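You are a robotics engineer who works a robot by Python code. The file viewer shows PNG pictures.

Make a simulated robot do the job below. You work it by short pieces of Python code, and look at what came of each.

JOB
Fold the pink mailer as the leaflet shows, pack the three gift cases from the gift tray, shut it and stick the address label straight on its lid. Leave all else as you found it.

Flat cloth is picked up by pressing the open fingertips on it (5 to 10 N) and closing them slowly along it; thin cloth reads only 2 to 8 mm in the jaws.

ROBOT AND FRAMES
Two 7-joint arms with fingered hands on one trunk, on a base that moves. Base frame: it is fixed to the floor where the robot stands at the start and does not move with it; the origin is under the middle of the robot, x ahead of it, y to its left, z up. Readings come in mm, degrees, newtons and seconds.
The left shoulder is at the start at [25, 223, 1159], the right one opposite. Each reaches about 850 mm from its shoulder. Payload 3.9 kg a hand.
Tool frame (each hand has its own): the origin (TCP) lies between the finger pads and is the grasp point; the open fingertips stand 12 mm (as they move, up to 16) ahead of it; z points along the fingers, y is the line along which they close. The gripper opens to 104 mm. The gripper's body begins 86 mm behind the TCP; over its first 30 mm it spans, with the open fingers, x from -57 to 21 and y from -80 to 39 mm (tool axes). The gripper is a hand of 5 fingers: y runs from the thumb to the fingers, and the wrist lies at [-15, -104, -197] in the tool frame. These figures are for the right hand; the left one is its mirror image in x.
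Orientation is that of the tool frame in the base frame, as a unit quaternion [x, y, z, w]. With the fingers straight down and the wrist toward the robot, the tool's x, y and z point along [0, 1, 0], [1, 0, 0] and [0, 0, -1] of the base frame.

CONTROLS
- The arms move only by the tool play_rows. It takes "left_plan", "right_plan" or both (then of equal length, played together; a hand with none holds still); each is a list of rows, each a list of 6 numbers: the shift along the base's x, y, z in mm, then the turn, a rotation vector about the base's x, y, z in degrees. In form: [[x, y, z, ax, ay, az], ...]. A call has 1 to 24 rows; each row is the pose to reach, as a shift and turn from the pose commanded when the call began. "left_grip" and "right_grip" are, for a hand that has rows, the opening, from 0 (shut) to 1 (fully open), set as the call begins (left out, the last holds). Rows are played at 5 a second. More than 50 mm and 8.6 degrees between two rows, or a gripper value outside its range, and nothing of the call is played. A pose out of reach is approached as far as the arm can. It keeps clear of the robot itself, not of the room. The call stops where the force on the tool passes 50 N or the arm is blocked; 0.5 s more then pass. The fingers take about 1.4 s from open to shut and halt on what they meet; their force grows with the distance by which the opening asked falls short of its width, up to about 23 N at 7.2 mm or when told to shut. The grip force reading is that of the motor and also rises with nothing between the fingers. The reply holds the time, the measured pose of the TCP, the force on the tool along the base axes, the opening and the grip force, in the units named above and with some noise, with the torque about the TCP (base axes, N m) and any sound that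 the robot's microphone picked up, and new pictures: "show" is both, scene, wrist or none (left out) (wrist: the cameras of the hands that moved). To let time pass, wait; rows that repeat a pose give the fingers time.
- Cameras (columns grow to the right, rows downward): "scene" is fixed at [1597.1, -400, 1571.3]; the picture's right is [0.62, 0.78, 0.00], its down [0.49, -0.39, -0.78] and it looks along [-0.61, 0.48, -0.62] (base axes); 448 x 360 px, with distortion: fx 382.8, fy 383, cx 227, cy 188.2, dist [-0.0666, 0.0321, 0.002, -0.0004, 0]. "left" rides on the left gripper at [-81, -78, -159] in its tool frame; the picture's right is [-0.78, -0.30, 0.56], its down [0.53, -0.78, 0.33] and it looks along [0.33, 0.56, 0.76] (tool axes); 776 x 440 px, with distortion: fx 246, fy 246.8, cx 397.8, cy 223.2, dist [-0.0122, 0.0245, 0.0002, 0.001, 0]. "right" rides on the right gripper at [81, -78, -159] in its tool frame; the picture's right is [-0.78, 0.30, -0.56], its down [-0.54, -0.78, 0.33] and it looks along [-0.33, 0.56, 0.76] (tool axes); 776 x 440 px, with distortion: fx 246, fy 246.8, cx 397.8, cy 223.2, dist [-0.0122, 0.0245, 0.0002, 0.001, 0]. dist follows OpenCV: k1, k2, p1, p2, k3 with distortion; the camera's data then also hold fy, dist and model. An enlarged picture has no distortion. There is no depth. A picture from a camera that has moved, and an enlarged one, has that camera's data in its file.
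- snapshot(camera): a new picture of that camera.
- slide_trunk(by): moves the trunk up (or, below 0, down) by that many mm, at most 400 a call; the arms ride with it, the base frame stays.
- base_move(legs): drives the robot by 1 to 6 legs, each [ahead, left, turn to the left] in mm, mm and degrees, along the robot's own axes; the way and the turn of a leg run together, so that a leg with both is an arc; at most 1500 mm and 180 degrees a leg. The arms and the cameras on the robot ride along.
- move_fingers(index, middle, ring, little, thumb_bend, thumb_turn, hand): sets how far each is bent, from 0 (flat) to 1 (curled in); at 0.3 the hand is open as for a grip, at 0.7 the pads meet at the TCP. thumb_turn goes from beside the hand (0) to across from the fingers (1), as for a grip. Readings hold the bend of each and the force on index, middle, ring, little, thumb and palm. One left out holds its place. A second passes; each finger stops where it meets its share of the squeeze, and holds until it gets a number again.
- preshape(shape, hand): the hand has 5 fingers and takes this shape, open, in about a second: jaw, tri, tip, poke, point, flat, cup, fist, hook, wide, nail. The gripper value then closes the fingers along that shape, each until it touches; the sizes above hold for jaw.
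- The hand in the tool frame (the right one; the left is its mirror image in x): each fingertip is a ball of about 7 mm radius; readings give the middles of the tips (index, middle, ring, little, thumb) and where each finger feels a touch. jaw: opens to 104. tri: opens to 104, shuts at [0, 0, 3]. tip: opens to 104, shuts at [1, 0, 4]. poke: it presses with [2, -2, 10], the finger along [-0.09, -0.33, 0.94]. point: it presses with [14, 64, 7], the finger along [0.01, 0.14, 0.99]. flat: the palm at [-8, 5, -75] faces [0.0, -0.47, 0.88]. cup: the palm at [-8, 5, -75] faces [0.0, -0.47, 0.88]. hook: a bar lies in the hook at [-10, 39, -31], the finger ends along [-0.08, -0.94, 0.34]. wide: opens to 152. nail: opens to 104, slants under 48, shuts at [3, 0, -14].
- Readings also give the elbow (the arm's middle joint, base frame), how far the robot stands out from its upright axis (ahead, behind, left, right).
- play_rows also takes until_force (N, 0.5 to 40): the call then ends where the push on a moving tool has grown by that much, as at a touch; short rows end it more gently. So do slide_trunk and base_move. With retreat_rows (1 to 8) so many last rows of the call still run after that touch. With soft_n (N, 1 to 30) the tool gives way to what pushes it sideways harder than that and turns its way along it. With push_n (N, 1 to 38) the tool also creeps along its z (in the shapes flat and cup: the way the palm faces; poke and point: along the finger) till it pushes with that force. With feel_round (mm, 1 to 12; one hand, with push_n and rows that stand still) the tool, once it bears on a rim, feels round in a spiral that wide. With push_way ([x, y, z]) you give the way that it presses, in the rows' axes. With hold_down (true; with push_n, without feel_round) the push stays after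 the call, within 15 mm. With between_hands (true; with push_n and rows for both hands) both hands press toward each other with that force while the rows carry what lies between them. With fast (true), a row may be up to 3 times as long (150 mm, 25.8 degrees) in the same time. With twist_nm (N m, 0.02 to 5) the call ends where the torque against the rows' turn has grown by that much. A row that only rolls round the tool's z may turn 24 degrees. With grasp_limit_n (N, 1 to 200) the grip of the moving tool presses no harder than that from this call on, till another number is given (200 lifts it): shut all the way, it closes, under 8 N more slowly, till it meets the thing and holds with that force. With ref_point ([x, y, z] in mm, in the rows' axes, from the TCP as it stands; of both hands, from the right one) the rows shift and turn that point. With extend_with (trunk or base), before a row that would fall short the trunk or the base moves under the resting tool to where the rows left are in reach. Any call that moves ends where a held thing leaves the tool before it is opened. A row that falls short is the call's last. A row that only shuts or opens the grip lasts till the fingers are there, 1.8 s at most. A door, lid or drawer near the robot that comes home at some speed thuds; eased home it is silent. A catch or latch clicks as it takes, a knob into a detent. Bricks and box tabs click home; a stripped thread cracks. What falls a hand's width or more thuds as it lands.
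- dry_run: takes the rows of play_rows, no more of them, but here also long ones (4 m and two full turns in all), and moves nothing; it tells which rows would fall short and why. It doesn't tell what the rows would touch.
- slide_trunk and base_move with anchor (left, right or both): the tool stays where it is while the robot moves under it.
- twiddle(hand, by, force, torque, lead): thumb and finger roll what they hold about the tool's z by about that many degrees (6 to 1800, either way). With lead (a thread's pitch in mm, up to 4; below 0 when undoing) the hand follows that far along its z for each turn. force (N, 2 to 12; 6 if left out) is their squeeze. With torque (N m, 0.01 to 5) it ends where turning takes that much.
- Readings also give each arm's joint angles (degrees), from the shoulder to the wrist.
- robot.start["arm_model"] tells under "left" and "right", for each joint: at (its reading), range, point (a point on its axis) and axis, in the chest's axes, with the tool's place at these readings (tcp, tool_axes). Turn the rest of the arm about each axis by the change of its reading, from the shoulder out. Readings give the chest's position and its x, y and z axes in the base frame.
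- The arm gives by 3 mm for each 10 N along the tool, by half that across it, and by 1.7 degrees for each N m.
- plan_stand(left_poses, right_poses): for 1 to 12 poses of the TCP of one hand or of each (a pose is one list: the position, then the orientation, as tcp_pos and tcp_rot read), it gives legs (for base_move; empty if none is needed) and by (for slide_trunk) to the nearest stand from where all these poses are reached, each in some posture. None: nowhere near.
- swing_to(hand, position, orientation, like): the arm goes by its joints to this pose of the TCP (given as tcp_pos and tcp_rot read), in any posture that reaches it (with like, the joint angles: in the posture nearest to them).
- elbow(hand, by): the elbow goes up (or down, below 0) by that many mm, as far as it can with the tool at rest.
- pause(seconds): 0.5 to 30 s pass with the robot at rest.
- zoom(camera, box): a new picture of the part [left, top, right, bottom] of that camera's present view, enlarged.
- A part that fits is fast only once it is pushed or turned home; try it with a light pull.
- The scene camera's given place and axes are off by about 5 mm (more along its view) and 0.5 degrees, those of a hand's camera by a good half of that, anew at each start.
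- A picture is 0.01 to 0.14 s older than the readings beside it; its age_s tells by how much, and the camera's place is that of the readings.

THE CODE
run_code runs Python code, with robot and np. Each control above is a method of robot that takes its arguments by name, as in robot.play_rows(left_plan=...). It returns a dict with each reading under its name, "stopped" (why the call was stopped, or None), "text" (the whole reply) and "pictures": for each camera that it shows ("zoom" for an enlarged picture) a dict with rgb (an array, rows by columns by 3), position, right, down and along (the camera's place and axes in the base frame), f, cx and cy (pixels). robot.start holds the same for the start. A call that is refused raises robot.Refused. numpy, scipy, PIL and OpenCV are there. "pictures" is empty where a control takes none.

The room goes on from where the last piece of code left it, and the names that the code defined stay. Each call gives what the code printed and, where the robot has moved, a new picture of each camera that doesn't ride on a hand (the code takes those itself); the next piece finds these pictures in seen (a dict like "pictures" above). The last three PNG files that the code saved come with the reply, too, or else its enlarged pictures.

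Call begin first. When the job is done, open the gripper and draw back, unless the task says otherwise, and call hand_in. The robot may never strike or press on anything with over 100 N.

Request:
begin()

```text
The code runs in /workdir/runs/start0.
time_s: 0.0
left_tcp_pos: [493.9, 348.5, 1058.0]
left_tcp_rot: [0.707, 0.707, -0.001, -0.001]
left_contact_force: [0.4, 0.5, -0.5]
left_moment: [0.0, 0.02, 0.01]
left_opening: 103.6
left_finger_force: 0.1
left_shape: jaw
left_bend: [0.3, 0.3, 0.3, 0.3, 0.3, 0.97]
left_finger forces: [0.0, 0.1, 0.0, 0.1, 0.0, 0.1]
left_fingertips: [[-5.5, 57.5, 3.2], [11.8, 59.0, 4.5], [28.5, 59.9, -0.3], [43.0, 57.1, -19.1], [-0.1, -60.2, 2.6]]
left_joint angles: [52.4, 43.6, -8.5, 108.5, 47.8, -109.4, 19.9]
left_elbow: [218.4, 447.3, 1020.5]
right_tcp_pos: [598.4, -170.3, 1049.6]
right_tcp_rot: [0.707, 0.707, -0.001, 0.0]
right_contact_force: [-0.8, -0.2, 0.1]
right_moment: [0.02, -0.03, 0.0]
right_opening: 103.7
right_finger_force: 0.1
right_shape: jaw
right_bend: [0.3, 0.3, 0.3, 0.3, 0.3, 0.97]
right_finger forces: [0.0, 0.1, 0.0, 0.0, 0.0, 0.0]
right_fingertips: [[5.5, 58.0, 2.9], [-10.8, 58.9, 4.0], [-28.3, 58.5, -0.5], [-43.5, 57.2, -18.8], [-0.2, -58.0, 2.0]]
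right_joint angles: [83.9, 33.6, -59.9, 89.0, -126.8, 89.7, -134.7]
right_elbow: [304.9, -390.6, 1124.5]
trunk travel left (down, up): [-275.0, 117.0]
robot x, y, heading: [-0.4, -0.7, 0.1]
stands out: [675.0, 381.0, 524.0, 469.0]
chest position: [-12.9, -0.1, 1160.4]
chest axes: [[0.9986, 0.0, -0.0521], [0.0, 1.0, -0.0006], [0.0521, 0.0006, 0.9986]]
at 0 s; pictures: scene
```

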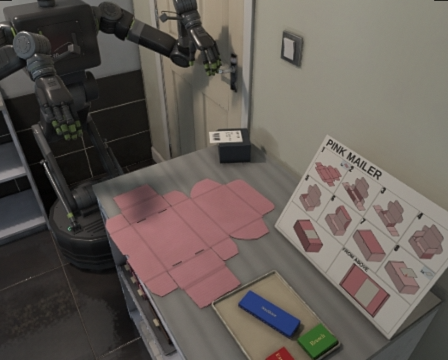

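```python
from PIL import Image
print(robot.start.keys())
print(robot.start["arm_model"])
def save(p,name,scale=1):
    im=Image.fromarray(np.asarray(p['rgb']).astype(np.uint8))
    if scale!=1: im=im.resize((int(im.width*scale),int(im.height*scale)),Image.LANCZOS)
    im.save(name)
z=robot.zoom(camera='scene',box=[270,125,448,345])
p=z['pictures']['zoom']; print({k:v for k,v in p.items() if k!='rgb'}, p['rgb'].shape)
save(p,'leaf.png')
l=robot.snapshot(camera='left'); r=robot.snapshot(camera='right')
save(l['pictures']['left'],'l.png'); save(r['pictures']['right'],'r.png')
print(l['text'])
print({k:v for k,v in l['pictures']['left'].items() if k!='rgb'})
```

```text
dict_keys(['stopped', 'text', 'time_s', 'left_tcp_pos', 'left_tcp_rot', 'left_contact_force', 'left_moment', 'left_opening', 'left_finger_force', 'left_shape', 'left_bend', 'left_finger forces', 'left_fingertips', 'left_joint angles', 'left_elbow', 'right_tcp_pos', 'right_tcp_rot', 'right_contact_force', 'right_moment', 'right_opening', 'right_finger_force', 'right_shape', 'right_bend', 'right_finger forces', 'right_fingertips', 'right_joint angles', 'right_elbow', 'trunk travel left (down, up)', 'robot x, y, heading', 'stands out', 'chest position', 'chest axes', 'pictures', 'arm_model'])
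{'left': {'at': [52.42, 43.65, -8.52, 108.49, 47.79, -109.4, 19.86], 'range': [[-66.0, 170.0], [-23.0, 147.0], [-147.0, 147.0], [2.0, 144.0], [-164.0, 164.0], [-115.0, 115.0], [-172.0, 172.0]], 'point': [[37.9, 152.8, 0.7], [37.9, 222.3, 0.7], [94.4, 290.2, -42.5], [239.7, 446.4, -129.0], [300.0, 427.7, -52.9], [395.7, 361.7, 116.7], [431.1, 361.7, 74.5]], 'axis': [[0.0, -1.0, -0.0006], [0.6085, -0.0005, 0.7935], [-0.5742, -0.6905, 0.4399], [0.4515, -0.7153, -0.5334], [-0.4657, 0.3211, -0.8247], [-0.2604, -0.9403, -0.219], [-0.6431, -0.0002, 0.7658]], 'slides': [False, False, False, False, False, False, False], 'tcp': [510.5, 346.8, -74.8], 'tool_axes': [[0.0003, 1.0, 0.0006], [0.9986, -0.0003, 0.0528], [0.0528, 0.0005, -0.9986]]}, 'right': {'at': [83.95, 33.56, -59.89, 88.95, -126.78, 89.66, -134.72], 'range': [[-66.0, 170.0], [-23.0, 147.0], [-147.0, 147.0], [2.0, 144.0], [-164.0, 164.0], [-115.0, 115.0], [-172.0, 172.0]], 'point': [[38.0, -154.3, 0.5], [38.0, -223.8, 0.4], [119.4, -278.1, -8.1], [320.1, -390.4, -19.0], [388.9, -333.0, 22.5], [500.5, -186.9, 114.6], [535.9, -186.9, 72.5]], 'axis': [[0.0, -1.0, -0.0006], [-0.1037, 0.0006, -0.9946], [0.8289, -0.5527, -0.0868], [-0.1861, -0.4187, 0.8889], [0.5427, 0.7104, 0.4482], [-0.5445, 0.7038, -0.4562], [0.6427, 0.0007, -0.7661]], 'slides': [False, False, False, False, False, False, False], 'tcp': [615.1, -171.8, -76.9], 'tool_axes': [[-0.0003, 1.0, 0.0007], [0.9986, 0.0003, 0.0522], [0.0522, 0.0007, -0.9986]]}}
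{'position': array([1597.1, -400. , 1571.3]), 'right': array([0.6205, 0.7842, 0.    ]), 'down': array([ 0.4893, -0.3871, -0.7815]), 'along': array([-0.6129,  0.4849, -0.6239]), 'f': 609.2, 'cx': 61.3, 'cy': 103.2, 'age_s': 0.052} (358, 448, 3)
taken
{'position': array([ 415.5,  266.6, 1216.1]), 'right': array([-0.2984, -0.7756, -0.5562]), 'down': array([-0.776 ,  0.5364, -0.3317]), 'along': array([ 0.5555,  0.3326, -0.762 ]), 'f': 246.0, 'cx': 397.8, 'cy': 223.2, 'fy': 246.8, 'dist': array([-0.0122,  0.0245,  0.0002,  0.001 ,  0.    ]), 'model': 'radial', 'age_s': 0.031}
at 0 s; pictures: leaf.png, l.png, r.png
```

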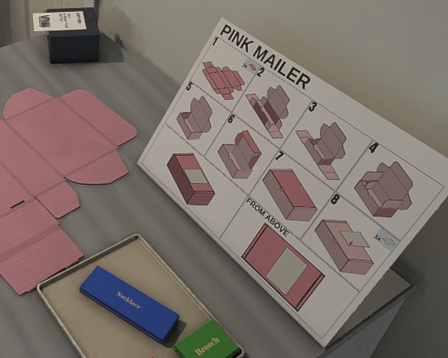

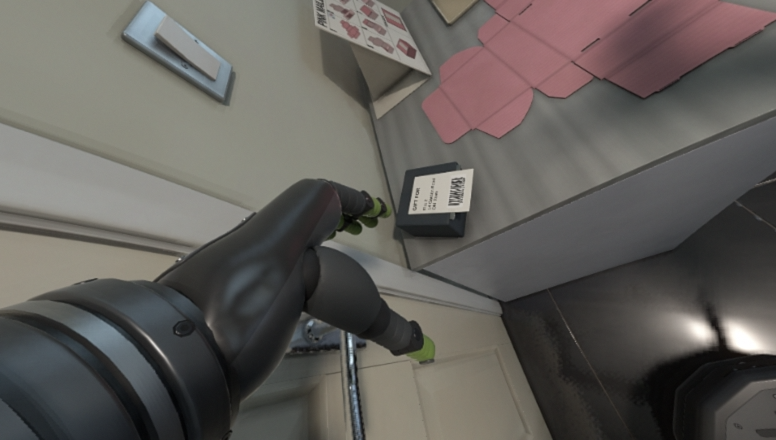

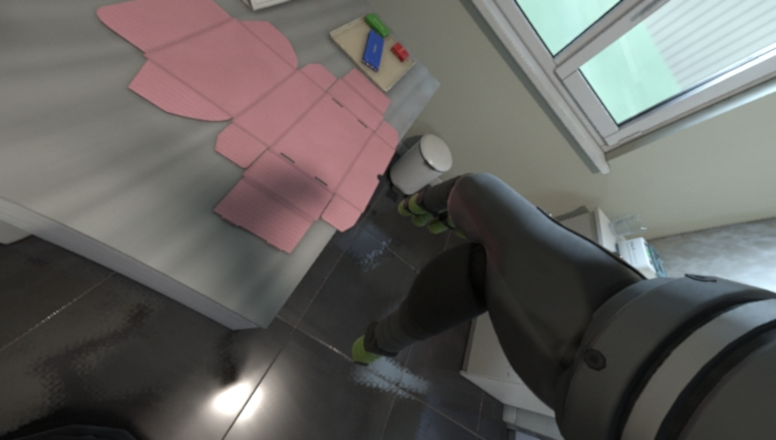

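```python
def zoom(cam,box,name,scale=2):
    z=robot.zoom(camera=cam,box=box); p=z['pictures']['zoom']; save(p,name,scale); return p
zoom('scene',[295,140,370,200],'a.png',2.5)
zoom('scene',[365,180,448,270],'b.png',2.5)
zoom('scene',[285,195,365,265],'c.png',2.5)
```

```text
at 0 s; pictures: a.png, b.png, c.png
```

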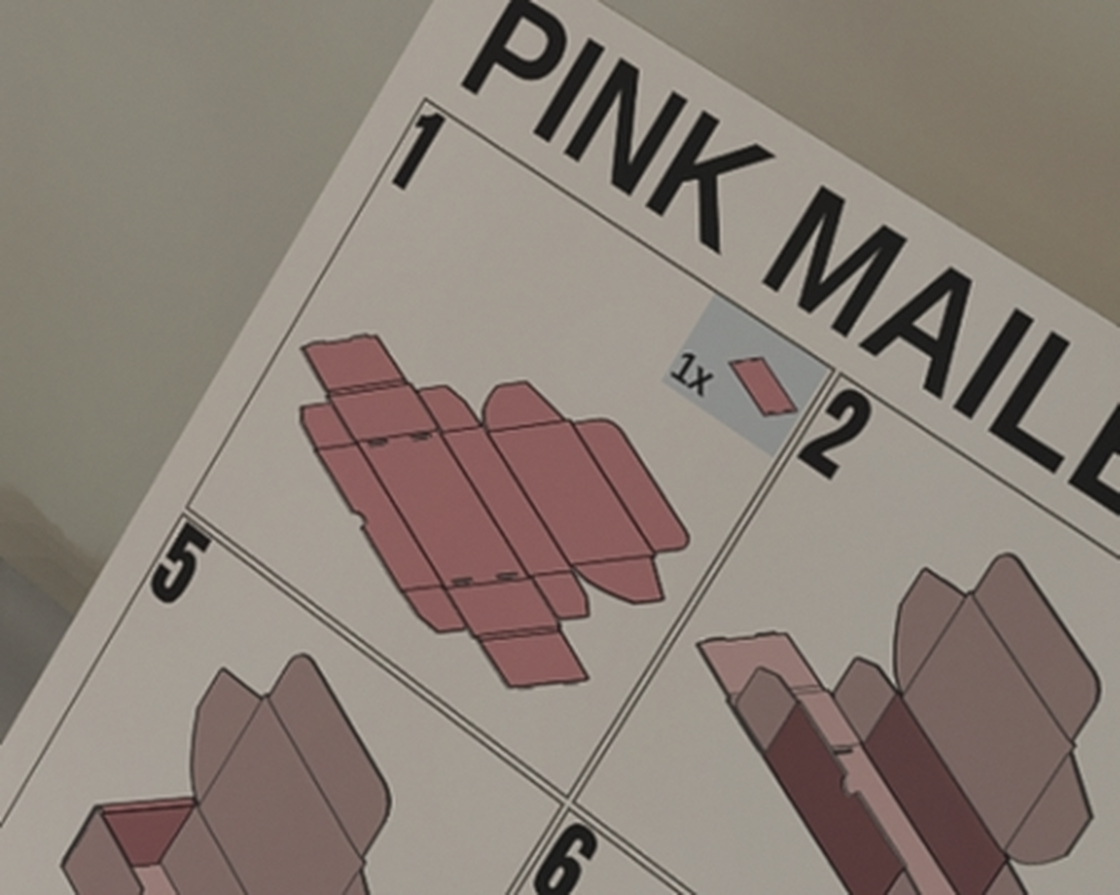

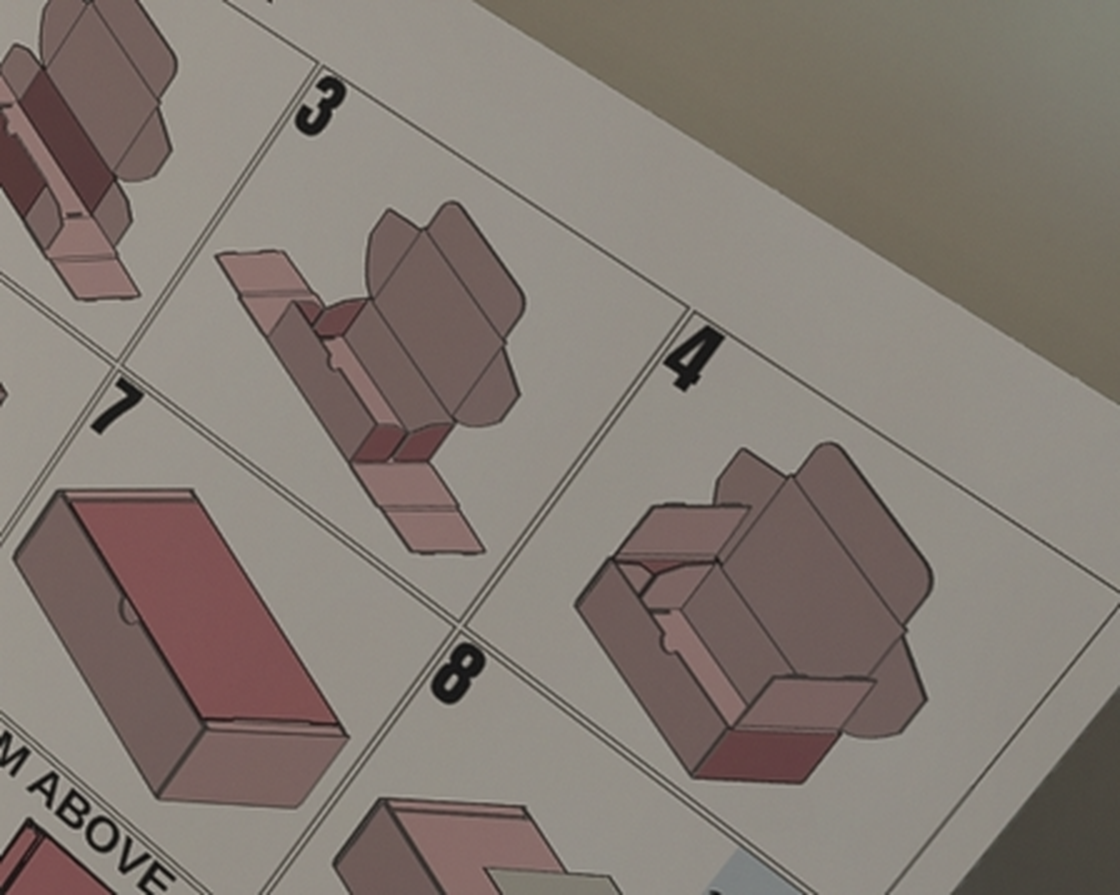

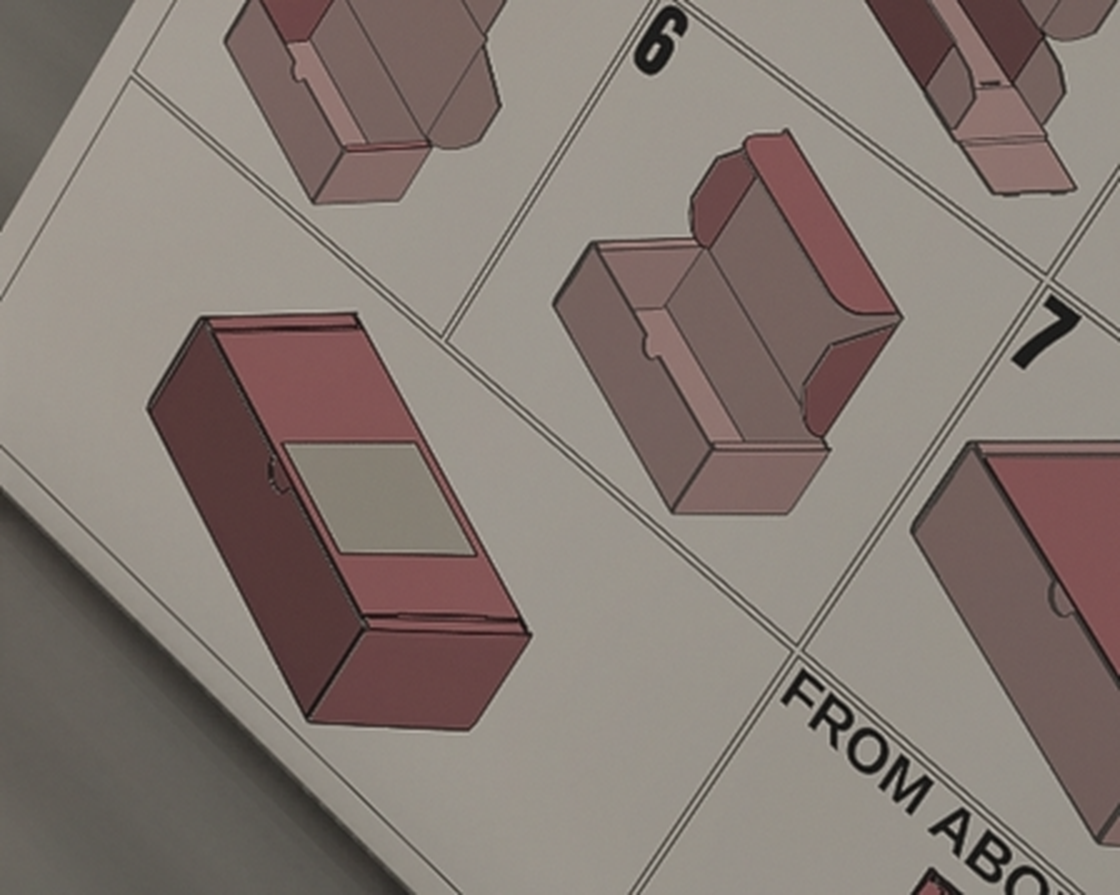

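```python
zoom('scene',[335,245,435,325],'a.png',2.5)
zoom('scene',[90,165,290,325],'b.png',2.5)
zoom('scene',[200,255,350,360],'c.png',2.5)
```

```text
at 0 s; pictures: a.png, b.png, c.png
```

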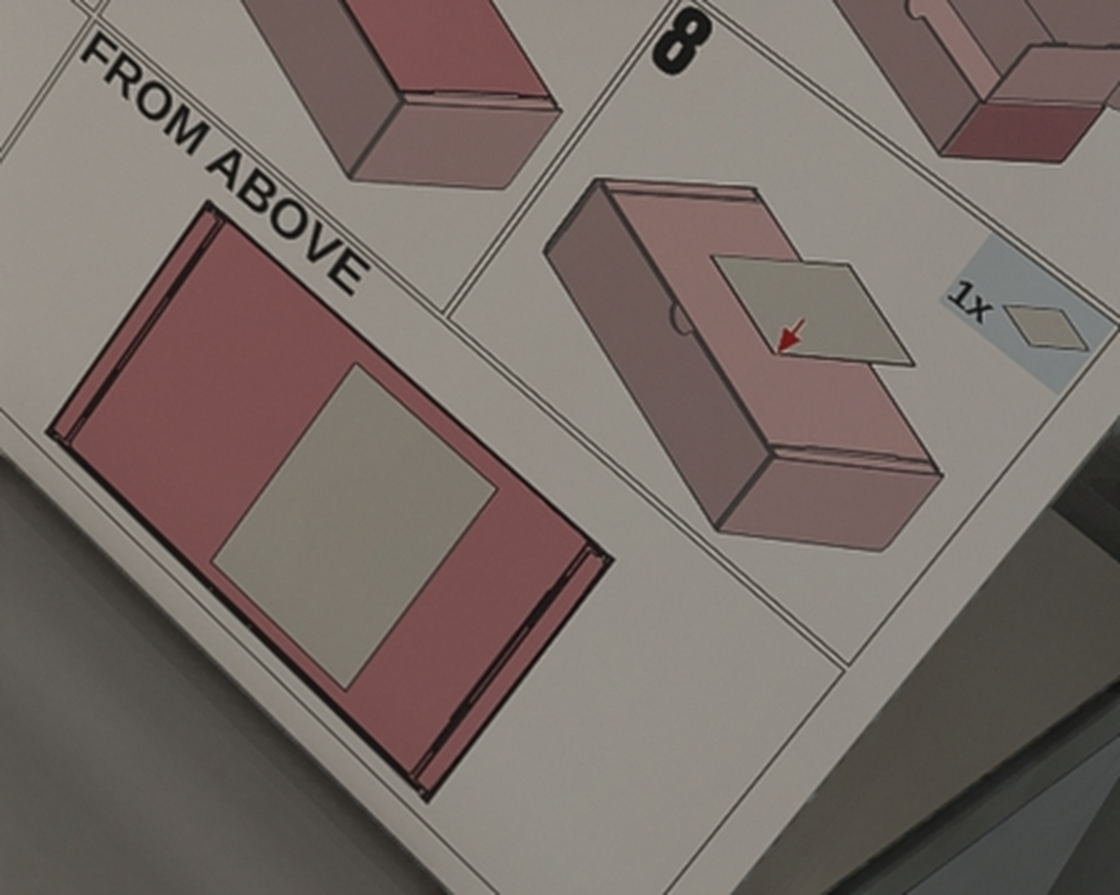

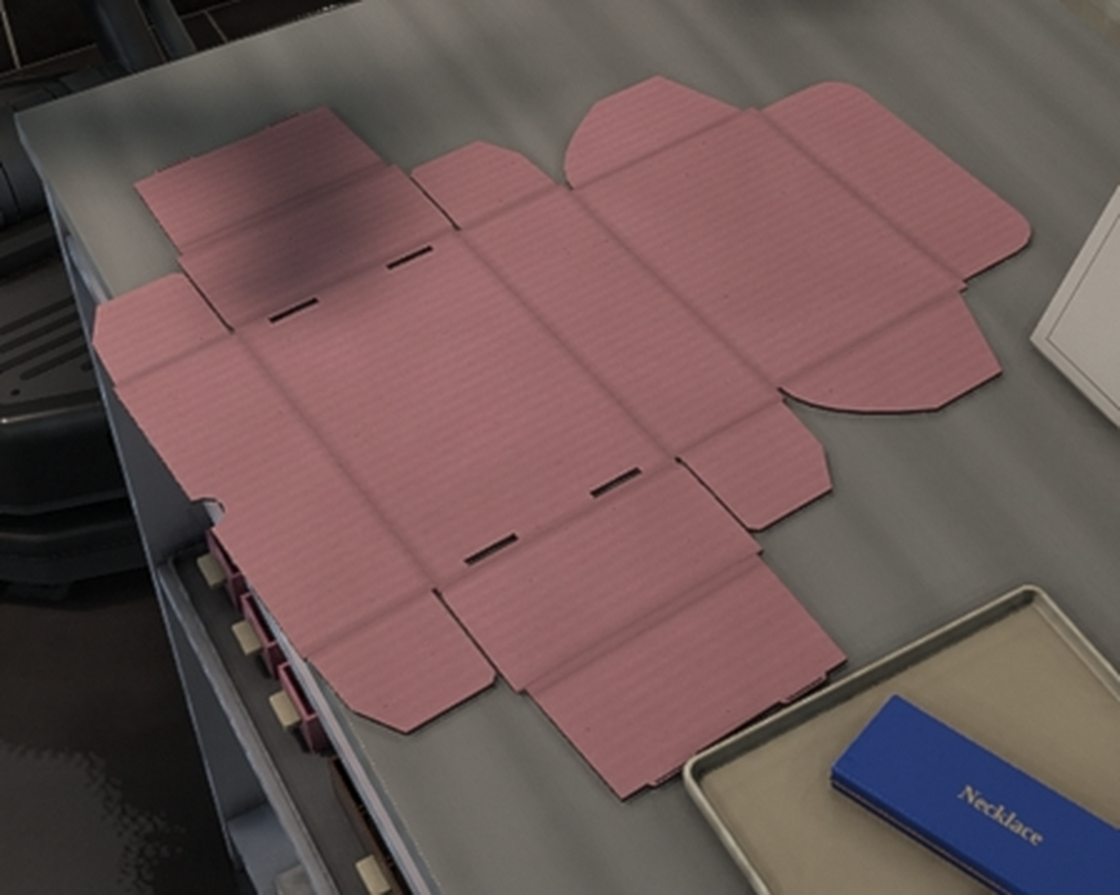

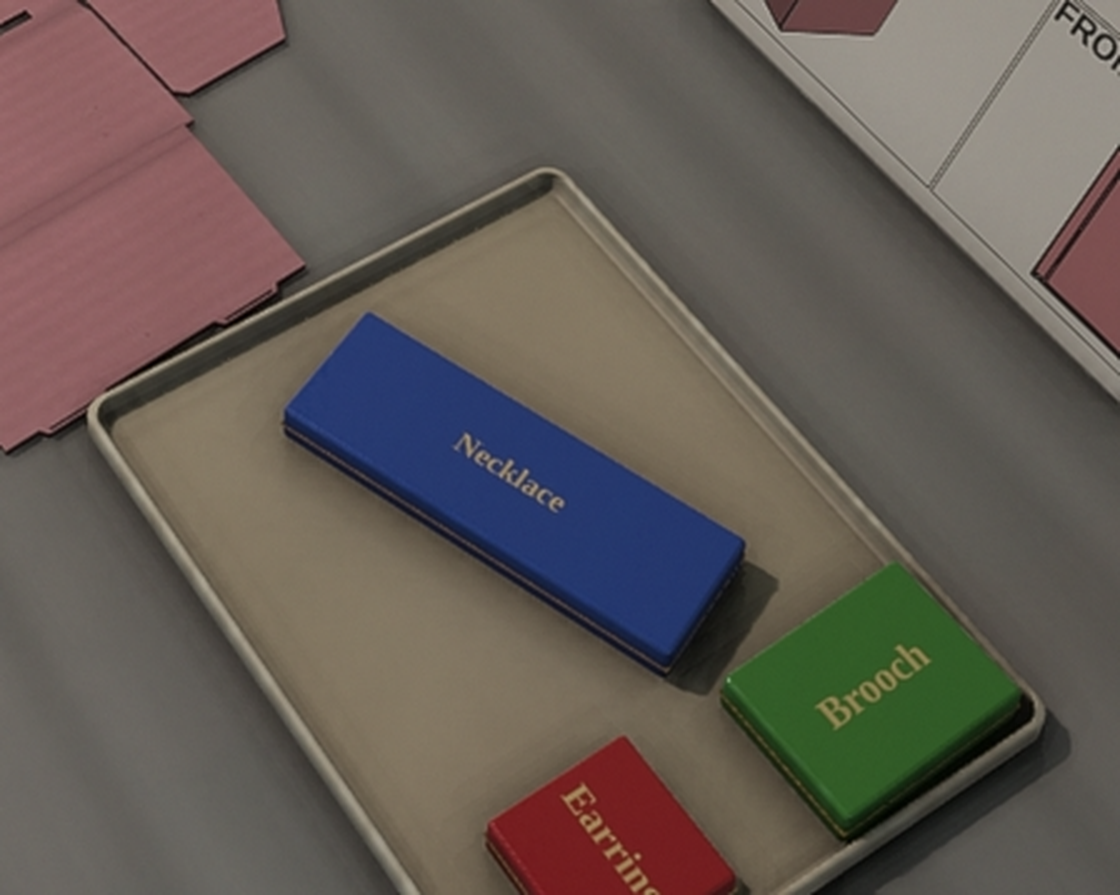

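```python
import cv2
from scipy.spatial.transform import Rotation as Rot
np.set_printoptions(precision=1,suppress=True,linewidth=160)
def ray(p,u,v,s=1):
    u=(u+0.5)/s-0.5; v=(v+0.5)/s-0.5
    fy=p.get('fy',p['f'])
    if p.get('dist') is not None:
        K=np.array([[p['f'],0,p['cx']],[0,fy,p['cy']],[0,0,1]])
        x,y=cv2.undistortPoints(np.array([[[u,v]]],float),K,np.array(p['dist']))[0,0]
    else: x,y=(u-p['cx'])/p['f'],(v-p['cy'])/fy
    d=x*np.array(p['right'])+y*np.array(p['down'])+np.array(p['along'])
    return np.array(p['position'],float),d/np.linalg.norm(d)
def onz(p,u,v,z,s=1):
    o,d=ray(p,u,v,s); return o+d*(z-o[2])/d[2]
def tri(rays):
    A=np.zeros((3,3));b=np.zeros(3)
    for o,d in rays:
        M=np.eye(3)-np.outer(d,d);A+=M;b+=M@o
    x=np.linalg.solve(A,b)
    return x,[round(float(np.linalg.norm(np.cross(x-o,d))),1) for o,d in rays]
def proj(p,X,s=1):
    X=np.atleast_2d(np.array(X,float))-p['position']
    c=np.stack([X@p['right'],X@p['down'],X@p['along']],1)
    fy=p.get('fy',p['f'])
    K=np.array([[p['f'],0,p['cx']],[0,fy,p['cy']],[0,0,1]])
    d=np.array(p['dist']) if p.get('dist') is not None else np.zeros(5)
    uv=cv2.projectPoints(c,np.zeros(3),np.zeros(3),K,d)[0][:,0]
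    return (uv+0.5)*s-0.5
S0=zoom('scene',[90,165,290,325],'b.png',2.5)
R0=zoom('right',[90,0,430,270],'a.png',1.5)
L0=zoom('left',[380,0,776,250],'c.png',1.5)
print(R0['rgb'].shape,L0['rgb'].shape)
```

```text
(443, 776, 3) (443, 776, 3)
at 0 s; pictures: b.png, a.png, c.png
```

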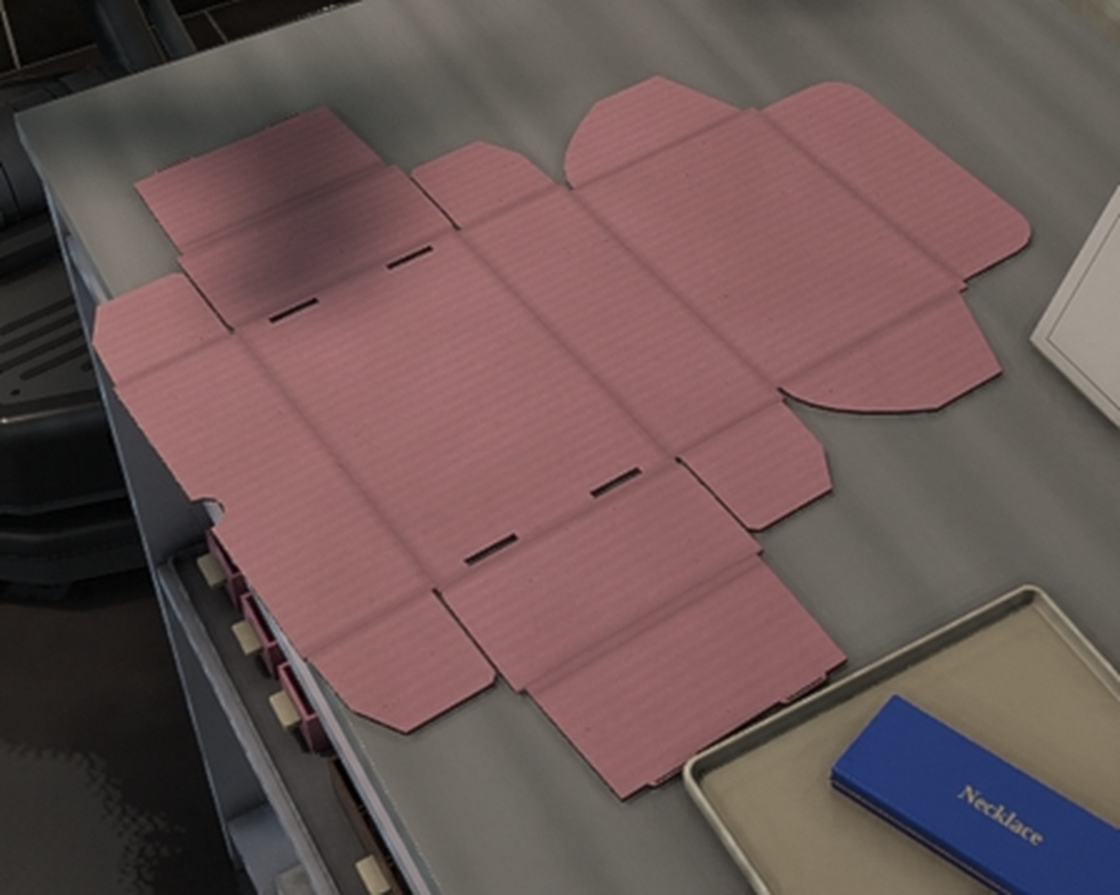

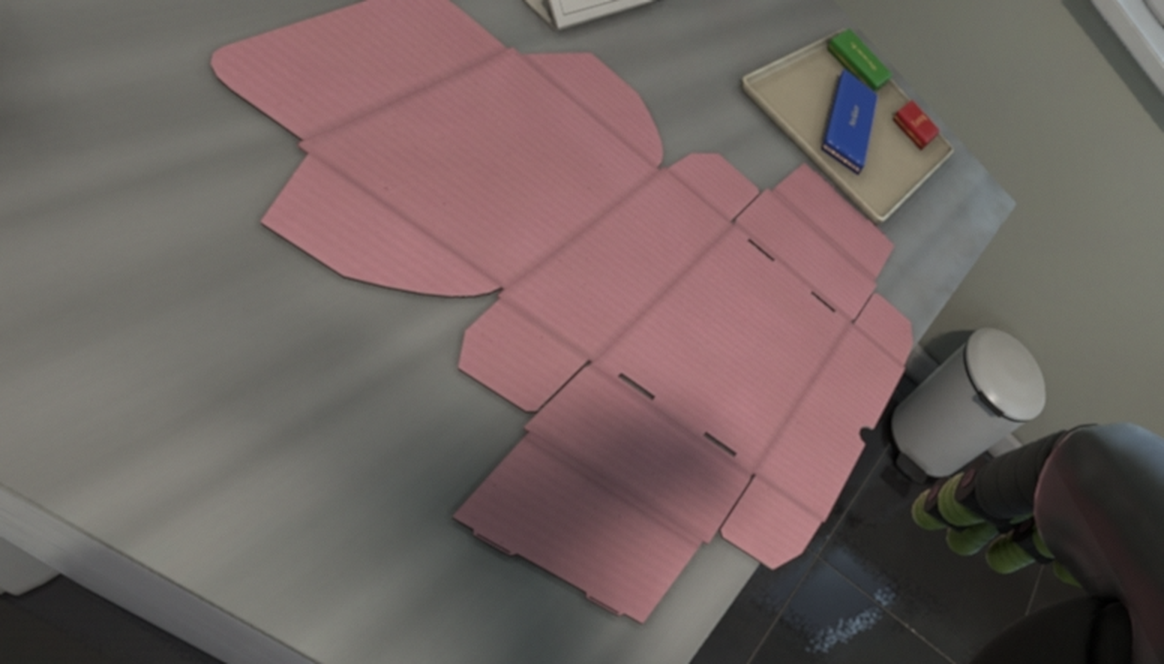

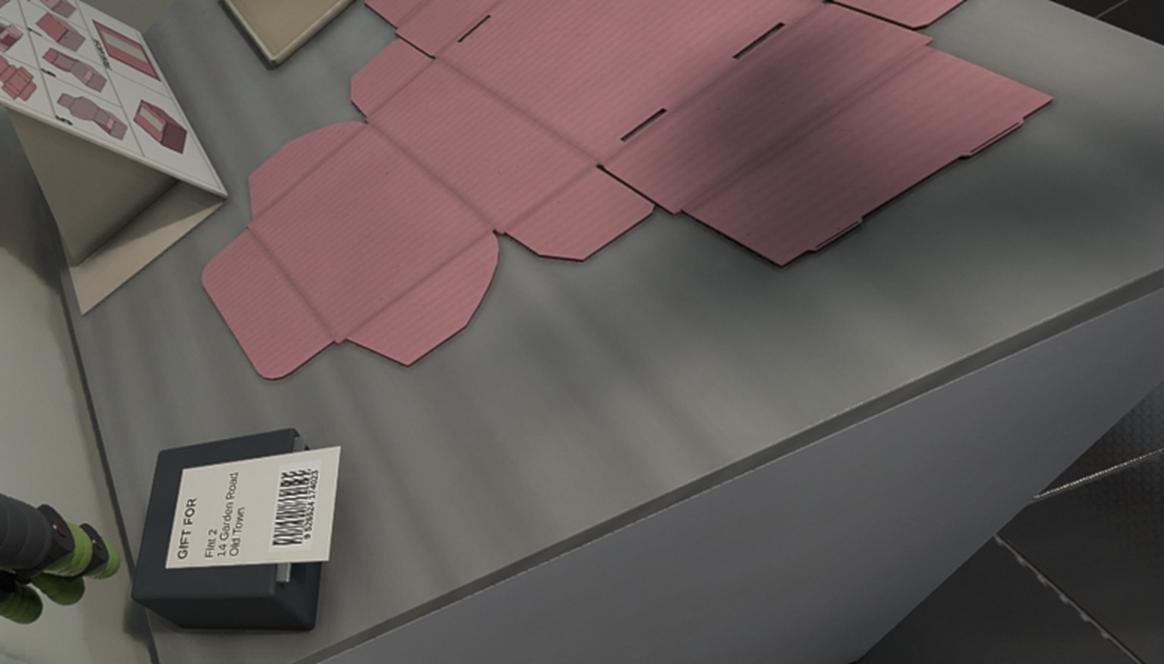

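```python
pts={'L inner front corner':[(135,186),(643,622),(1053,99)],
'L inner back corner':[(324,107),(453,517),(783,265)],
'base LB':[(457,228),(590,361),(599,166)],
'base RB':[(678,459),(733,221),(436,57)],
'base LF':[(232,330),(753,475),(826,1)],
'lid L dust corner':[(658,75),(261,221),(408,365)],
'base RF':[(435,590),(853,320),None],
'R inner front':[(623,798),(894,246),None],
'R inner back':[(846,660),(805,164),None],
'lidR dust':[(1002,371),(592,53),None],
}
for k,(a,b,c) in pts.items():
    rs=[ray(S0,*a,2.5),ray(R0,*b,1.5)]
    if c: rs.append(ray(L0,*c,1.5))
    print(k,*tri(rs), tri(rs[1:])[0] if c else '')
```

```text
L inner front corner [ 651.3 -110.8  794.8] [0.8, 1.4, 1.7] [ 652.7 -112.   791.6]
L inner back corner [653.3   9.6 795. ] [0.6, 1.5, 1.9] [654.2   9.5 793.2]
base LB [796.2  14.5 795.2] [1.2, 0.5, 1.6] [798.   14.7 793.2]
base RB [1009.7    9.2  795. ] [1.3, 1.0, 0.5] [1008.6   10.   796.1]
base LF [ 792.9 -121.4  795.4] [1.3, 0.9, 2.1] [ 795.3 -122.   792.6]
lid L dust corner [750.7 184.2 795.5] [0.2, 1.2, 1.3] [750.8 184.3 795.4]
base RF [1006.6 -126.8  796.3] [2.1, 2.1] 
R inner front [1149.1 -122.3  793.8] [1.5, 1.5] 
R inner back [1152.5   -2.5  793.4] [1.5, 1.5] 
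lidR dust [1063.1  176.8  793.9] [1.1, 1.1]
at 0 s; pictures: none, as the robot has not moved
```

```python
Z=795
P={'base LF':(232,330),'base LB':(457,228),'base RB':(678,459),'base RF':(435,590),
'slotL1a':(271,319),'slotL1b':(317,300),'slotL2a':(389,266),'slotL2b':(432,248),
'slotR1a':(467,562),'slotR1b':(516,537),'slotR2a':(592,495),'slotR2b':(640,470),
'Louter top F':(178,259),'Linner start F':(184,252),'Linner end F':(135,186),'Linner end B':(324,107),'Louter top B':(397,165),'Linner start B':(388,163),
'Router top F':(518,693),'Rinner start F':(526,690),'Rinner end F':(623,798),'Rinner end B':(846,660),'Router top B':(763,551),'Rinner start B':(757,555),
'FL ear a':(178,273),'FL ear b':(97,307),'FL ear c':(94,345),'front top L':(115,387),'notch L':(192,497),'notch R':(218,528),'notch bottom':(223,508),'front top R':(308,660),'FR ear c':(350,709),'FR ear b':(406,733),'FR ear a':(494,683),
'BL ear a':(411,172),'BL ear b':(478,141),'BL ear c':(523,153),'back top L':(566,186),'back top R':(783,398),'BR ear c':(823,443),'BR ear b':(832,489),'BR ear a':(757,530),
'lid hinge L':(571,188),'lid hinge R':(780,389),'lid front L':(755,108),'lid front R':(965,287),'dustL a':(658,75),'dustL b':(597,102),'dustL s':(742,108),'dustR a':(1002,371),'dustR b':(938,408),
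'tuck L0':(762,109),'tuck Lc':(835,82),'tuck edge L':(862,90),'tuck edge R':(1023,218),'tuck R0':(965,280),
'table corner FL':(17,114),'table front edge':(440,890),'table left edge':(360,2),'leaflet corner':(1032,340),'tray corner F':(686,768),'tray corner B':(1035,588)}
W={k:onz(S0,*v,Z,2.5) for k,v in P.items()}
c=np.mean([W[k] for k in ['base LF','base LB','base RB','base RF']],0)
ex=W['base RF']+W['base RB']-W['base LF']-W['base LB']; ex/=np.linalg.norm(ex); ey=np.array([-ex[1],ex[0],0])
print(c,np.degrees(np.arctan2(ex[1],ex[0])))
for k,v in W.items(): print(k,v[:2],np.array([(v-c)@ex,(v-c)@ey]))
```

```text
[900.3 -57.2 795. ] -1.6874508050310695
base LF [ 791.1 -122. ] [-107.3  -67.9]
base LB [794.9  13.8] [-107.4   67.9]
base RB [1009.8    7.8] [107.5  68.2]
base RF [1005.5 -128.5] [107.2 -68.2]
slotL1a [ 796.3 -101.9] [-102.6  -47.7]
slotL1b [798.4 -75.7] [-101.3  -21.5]
slotL2a [798.8 -31.8] [-102.2   22.4]
slotL2b [800.7  -5.8] [-101.1   48.5]
slotR1a [1000.6 -108.1] [101.7 -47.9]
slotR1b [1002.1  -81.9] [102.4 -21.6]
slotR2a [1002.8  -38.7] [101.9  21.5]
slotR2b [1004.   -11.1] [102.3  49.1]
Louter top F [ 722.4 -119.2] [-176.1  -67.2]
Linner start F [ 719.2 -114.1] [-179.4  -62.2]
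Linner end F [ 650.3 -110.6] [-248.3  -60.7]
Linner end B [652.3   9.6] [-249.9   59.5]
Louter top B [726.5  15.9] [-175.9   68. ]
Linner start B [721.7  12.8] [-180.6   64.7]
Router top F [1077.5 -129.8] [179.2 -67.4]
Rinner start F [1078.3 -126.2] [179.9 -63.7]
Rinner end F [1149.7 -124.3] [251.2 -59.7]
Rinner end B [1153.6   -5. ] [251.6  59.6]
Router top B [1081.3    4.6] [179.1  67.1]
Rinner start B [1081.5    0.9] [179.4  63.4]
FL ear a [ 732.8 -124.3] [-165.5  -72. ]
FL ear b [ 730.6 -170.1] [-166.3 -117.8]
FL ear c [ 756.6 -183.6] [-139.9 -130.6]
front top L [ 791.9 -188.2] [-104.5 -134.1]
notch L [ 884.  -190.9] [ -12.4 -134.1]
notch R [ 909.5 -190. ] [  13.  -132.5]
notch bottom [ 899.6 -182.4] [   3.  -125.1]
front top R [1004.2 -193.8] [ 107.9 -133.4]
FR ear c [1038.9 -192.1] [ 142.5 -130.7]
FR ear b [1064.9 -179.3] [ 168.1 -117.2]
FR ear a [1066.4 -135.2] [168.3 -73.1]
BL ear a [736.9  19. ] [-165.6   71.3]
BL ear b [736.7  64.3] [-167.2  116.6]
BL ear c [762.3  78.8] [-142.   131.9]
back top L [802.4  81.7] [-101.9  135.9]
back top R [1009.4   74.2] [105.1 134.6]
BR ear c [1045.8   70.5] [141.7 131.9]
BR ear b [1071.8   54.7] [168.1 116.9]
BR ear a [1069.5   10.3] [167.1  72.5]
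lid hinge L [805.7  82.9] [-98.7 137.3]
lid hinge R [1003.5   77. ] [ 99.2 137.2]
lid front L [812.4 210.4] [-95.8 264.9]
lid front R [1005.6  202.5] [ 97.6 262.8]
dustL a [750.2 184.3] [-157.2  237. ]
dustL b [749.2 139.9] [-156.9  192.6]
dustL s [807.6 204.3] [-100.4  258.7]
dustR a [1064.3  174.5] [157.  236.5]
dustR b [1063.4  131.2] [157.4 193.1]
tuck L0 [815.7 213.1] [-92.5 267.7]
tuck Lc [822.3 264.1] [-87.5 318.9]
tuck edge L [838.5 271.8] [-71.5 327. ]
tuck edge R [983.9 266.3] [ 74.  325.8]
tuck R0 [1001.5  206.3] [ 93.4 266.4]
table corner FL [ 545.3 -136.5] [-352.6  -89.7]
table front edge [1138.7 -207.3] [ 242.7 -142.9]
table left edge [570.3  81. ] [-333.9  128.4]
leaflet corner [1057.4  202.5] [149.3 264.2]
tray corner F [1154.3  -94.7] [255. -30.]
tray corner B [1176.6   89.6] [271.9 154.9]
at 0 s; pictures: none, as the robot has not moved
```

```python
pr=r['pictures']['right']; pl=l['pictures']['left']
for k,uv in {'bin base':(400,185),'counter foot':(463,372),'counter foot2':(510,420),'cab corner':(235,330),'puddle':(385,378),'wall foot':(450,175)}.items(): print(k,onz(pr,*uv,0))
for k,uv in {'tab corner':(265,327),'tab far corner':(440,85),'left edge':(0,198),'front edge':(335,232)}.items(): print(k,onz(pr,*uv,793))
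for k,uv in {'tab back-left corner':(410,268),'left edge':(776,112),'back edge':(371,105)}.items(): print(k,onz(pl,*uv,793))
for k,uv in {'cab foot':(502,301),'cab foot2':(680,245),'base edge':(672,400),'base edge2':(770,352)}.items(): print(k,onz(pl,*uv,0))
zoom('right',[300,0,776,440],'a.png',1.5)
zoom('scene',[0,0,448,360],'b.png',2.5)
zoom('left',[400,150,490,245],'c.png',1.5)
```

```text
bin base [1684. -533.    0.]
counter foot [  767.5 -1371.3     0. ]
counter foot2 [  639.  -1826.3     0. ]
cab corner [ 542.9 -140.1    0. ]
puddle [ 584.4 -852.1    0. ]
wall foot [2132.  -914.7    0. ]
tab corner [ 543.7 -137.6  793. ]
tab far corner [1421.7 -233.7  793. ]
left edge [570.2 141.3 793. ]
front edge [ 724.9 -159.5  793. ]
tab back-left corner [614.6 461.5 793. ]
left edge [552.7 -28.2 793. ]
back edge [1165.4  391.5  793. ]
cab foot [619.  457.8   0. ]
cab foot2 [ 549.4 -153.6    0. ]
base edge [189.8 170.    0. ]
base edge2 [251.  -82.4   0. ]
at 0 s; pictures: a.png, b.png, c.png
```

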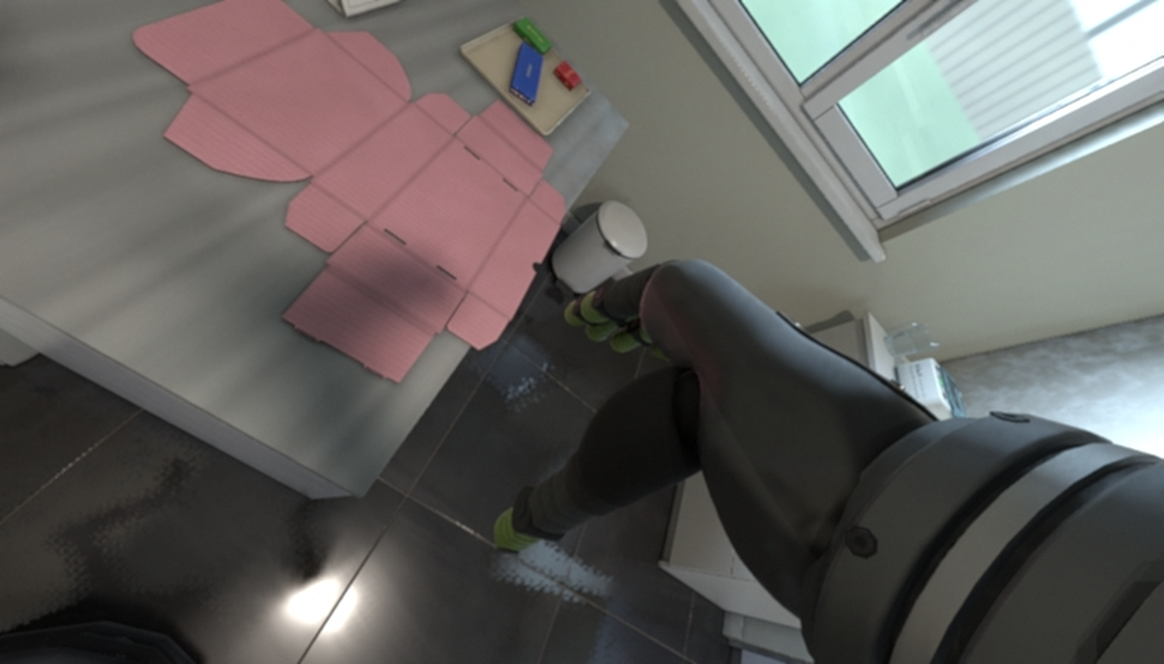

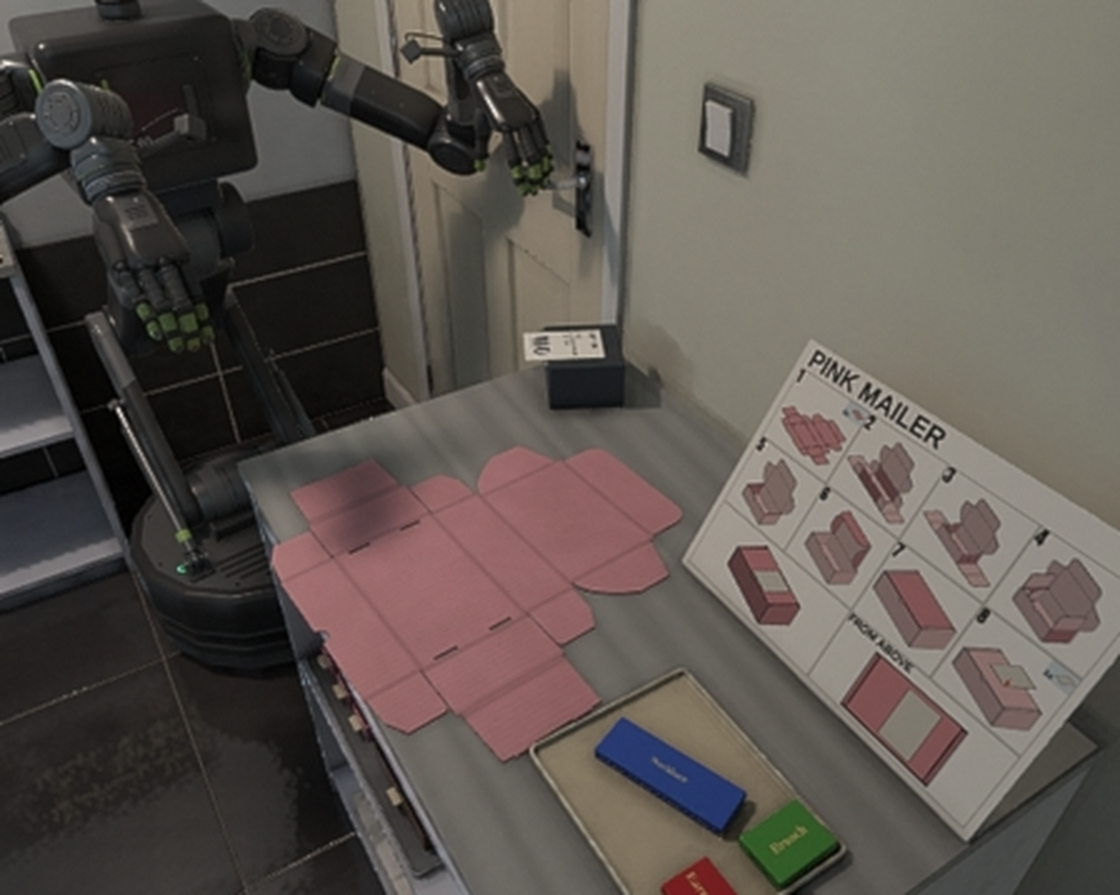

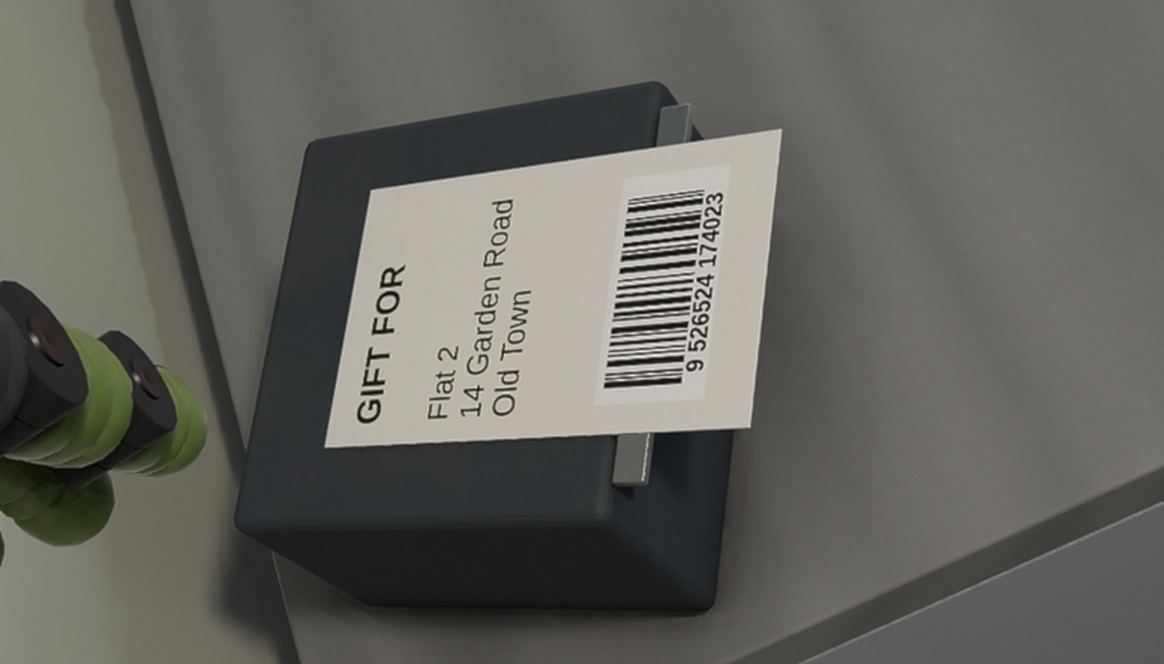

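```python
ps=robot.snapshot(camera='scene')['pictures']['scene']
for k,uv in {'shelf foot':(52,232),'shelf foot2':(0,248),'floor':(0,359),'floor2':(110,359)}.items(): print(k,onz(ps,*uv,0))
zoom('scene',[140,255,215,315],'a.png',2.5)
zoom('scene',[215,190,290,250],'b.png',2.5)
zoom('left',[620,10,776,110],'c.png',1.5)
```

```text
shelf foot [-259.5 -230.1    0. ]
shelf foot2 [-316.5 -506.9    0. ]
floor [ 368.1 -670.4    0. ]
floor2 [ 657.9 -292.9    0. ]
at 0 s; pictures: a.png, b.png, c.png
```

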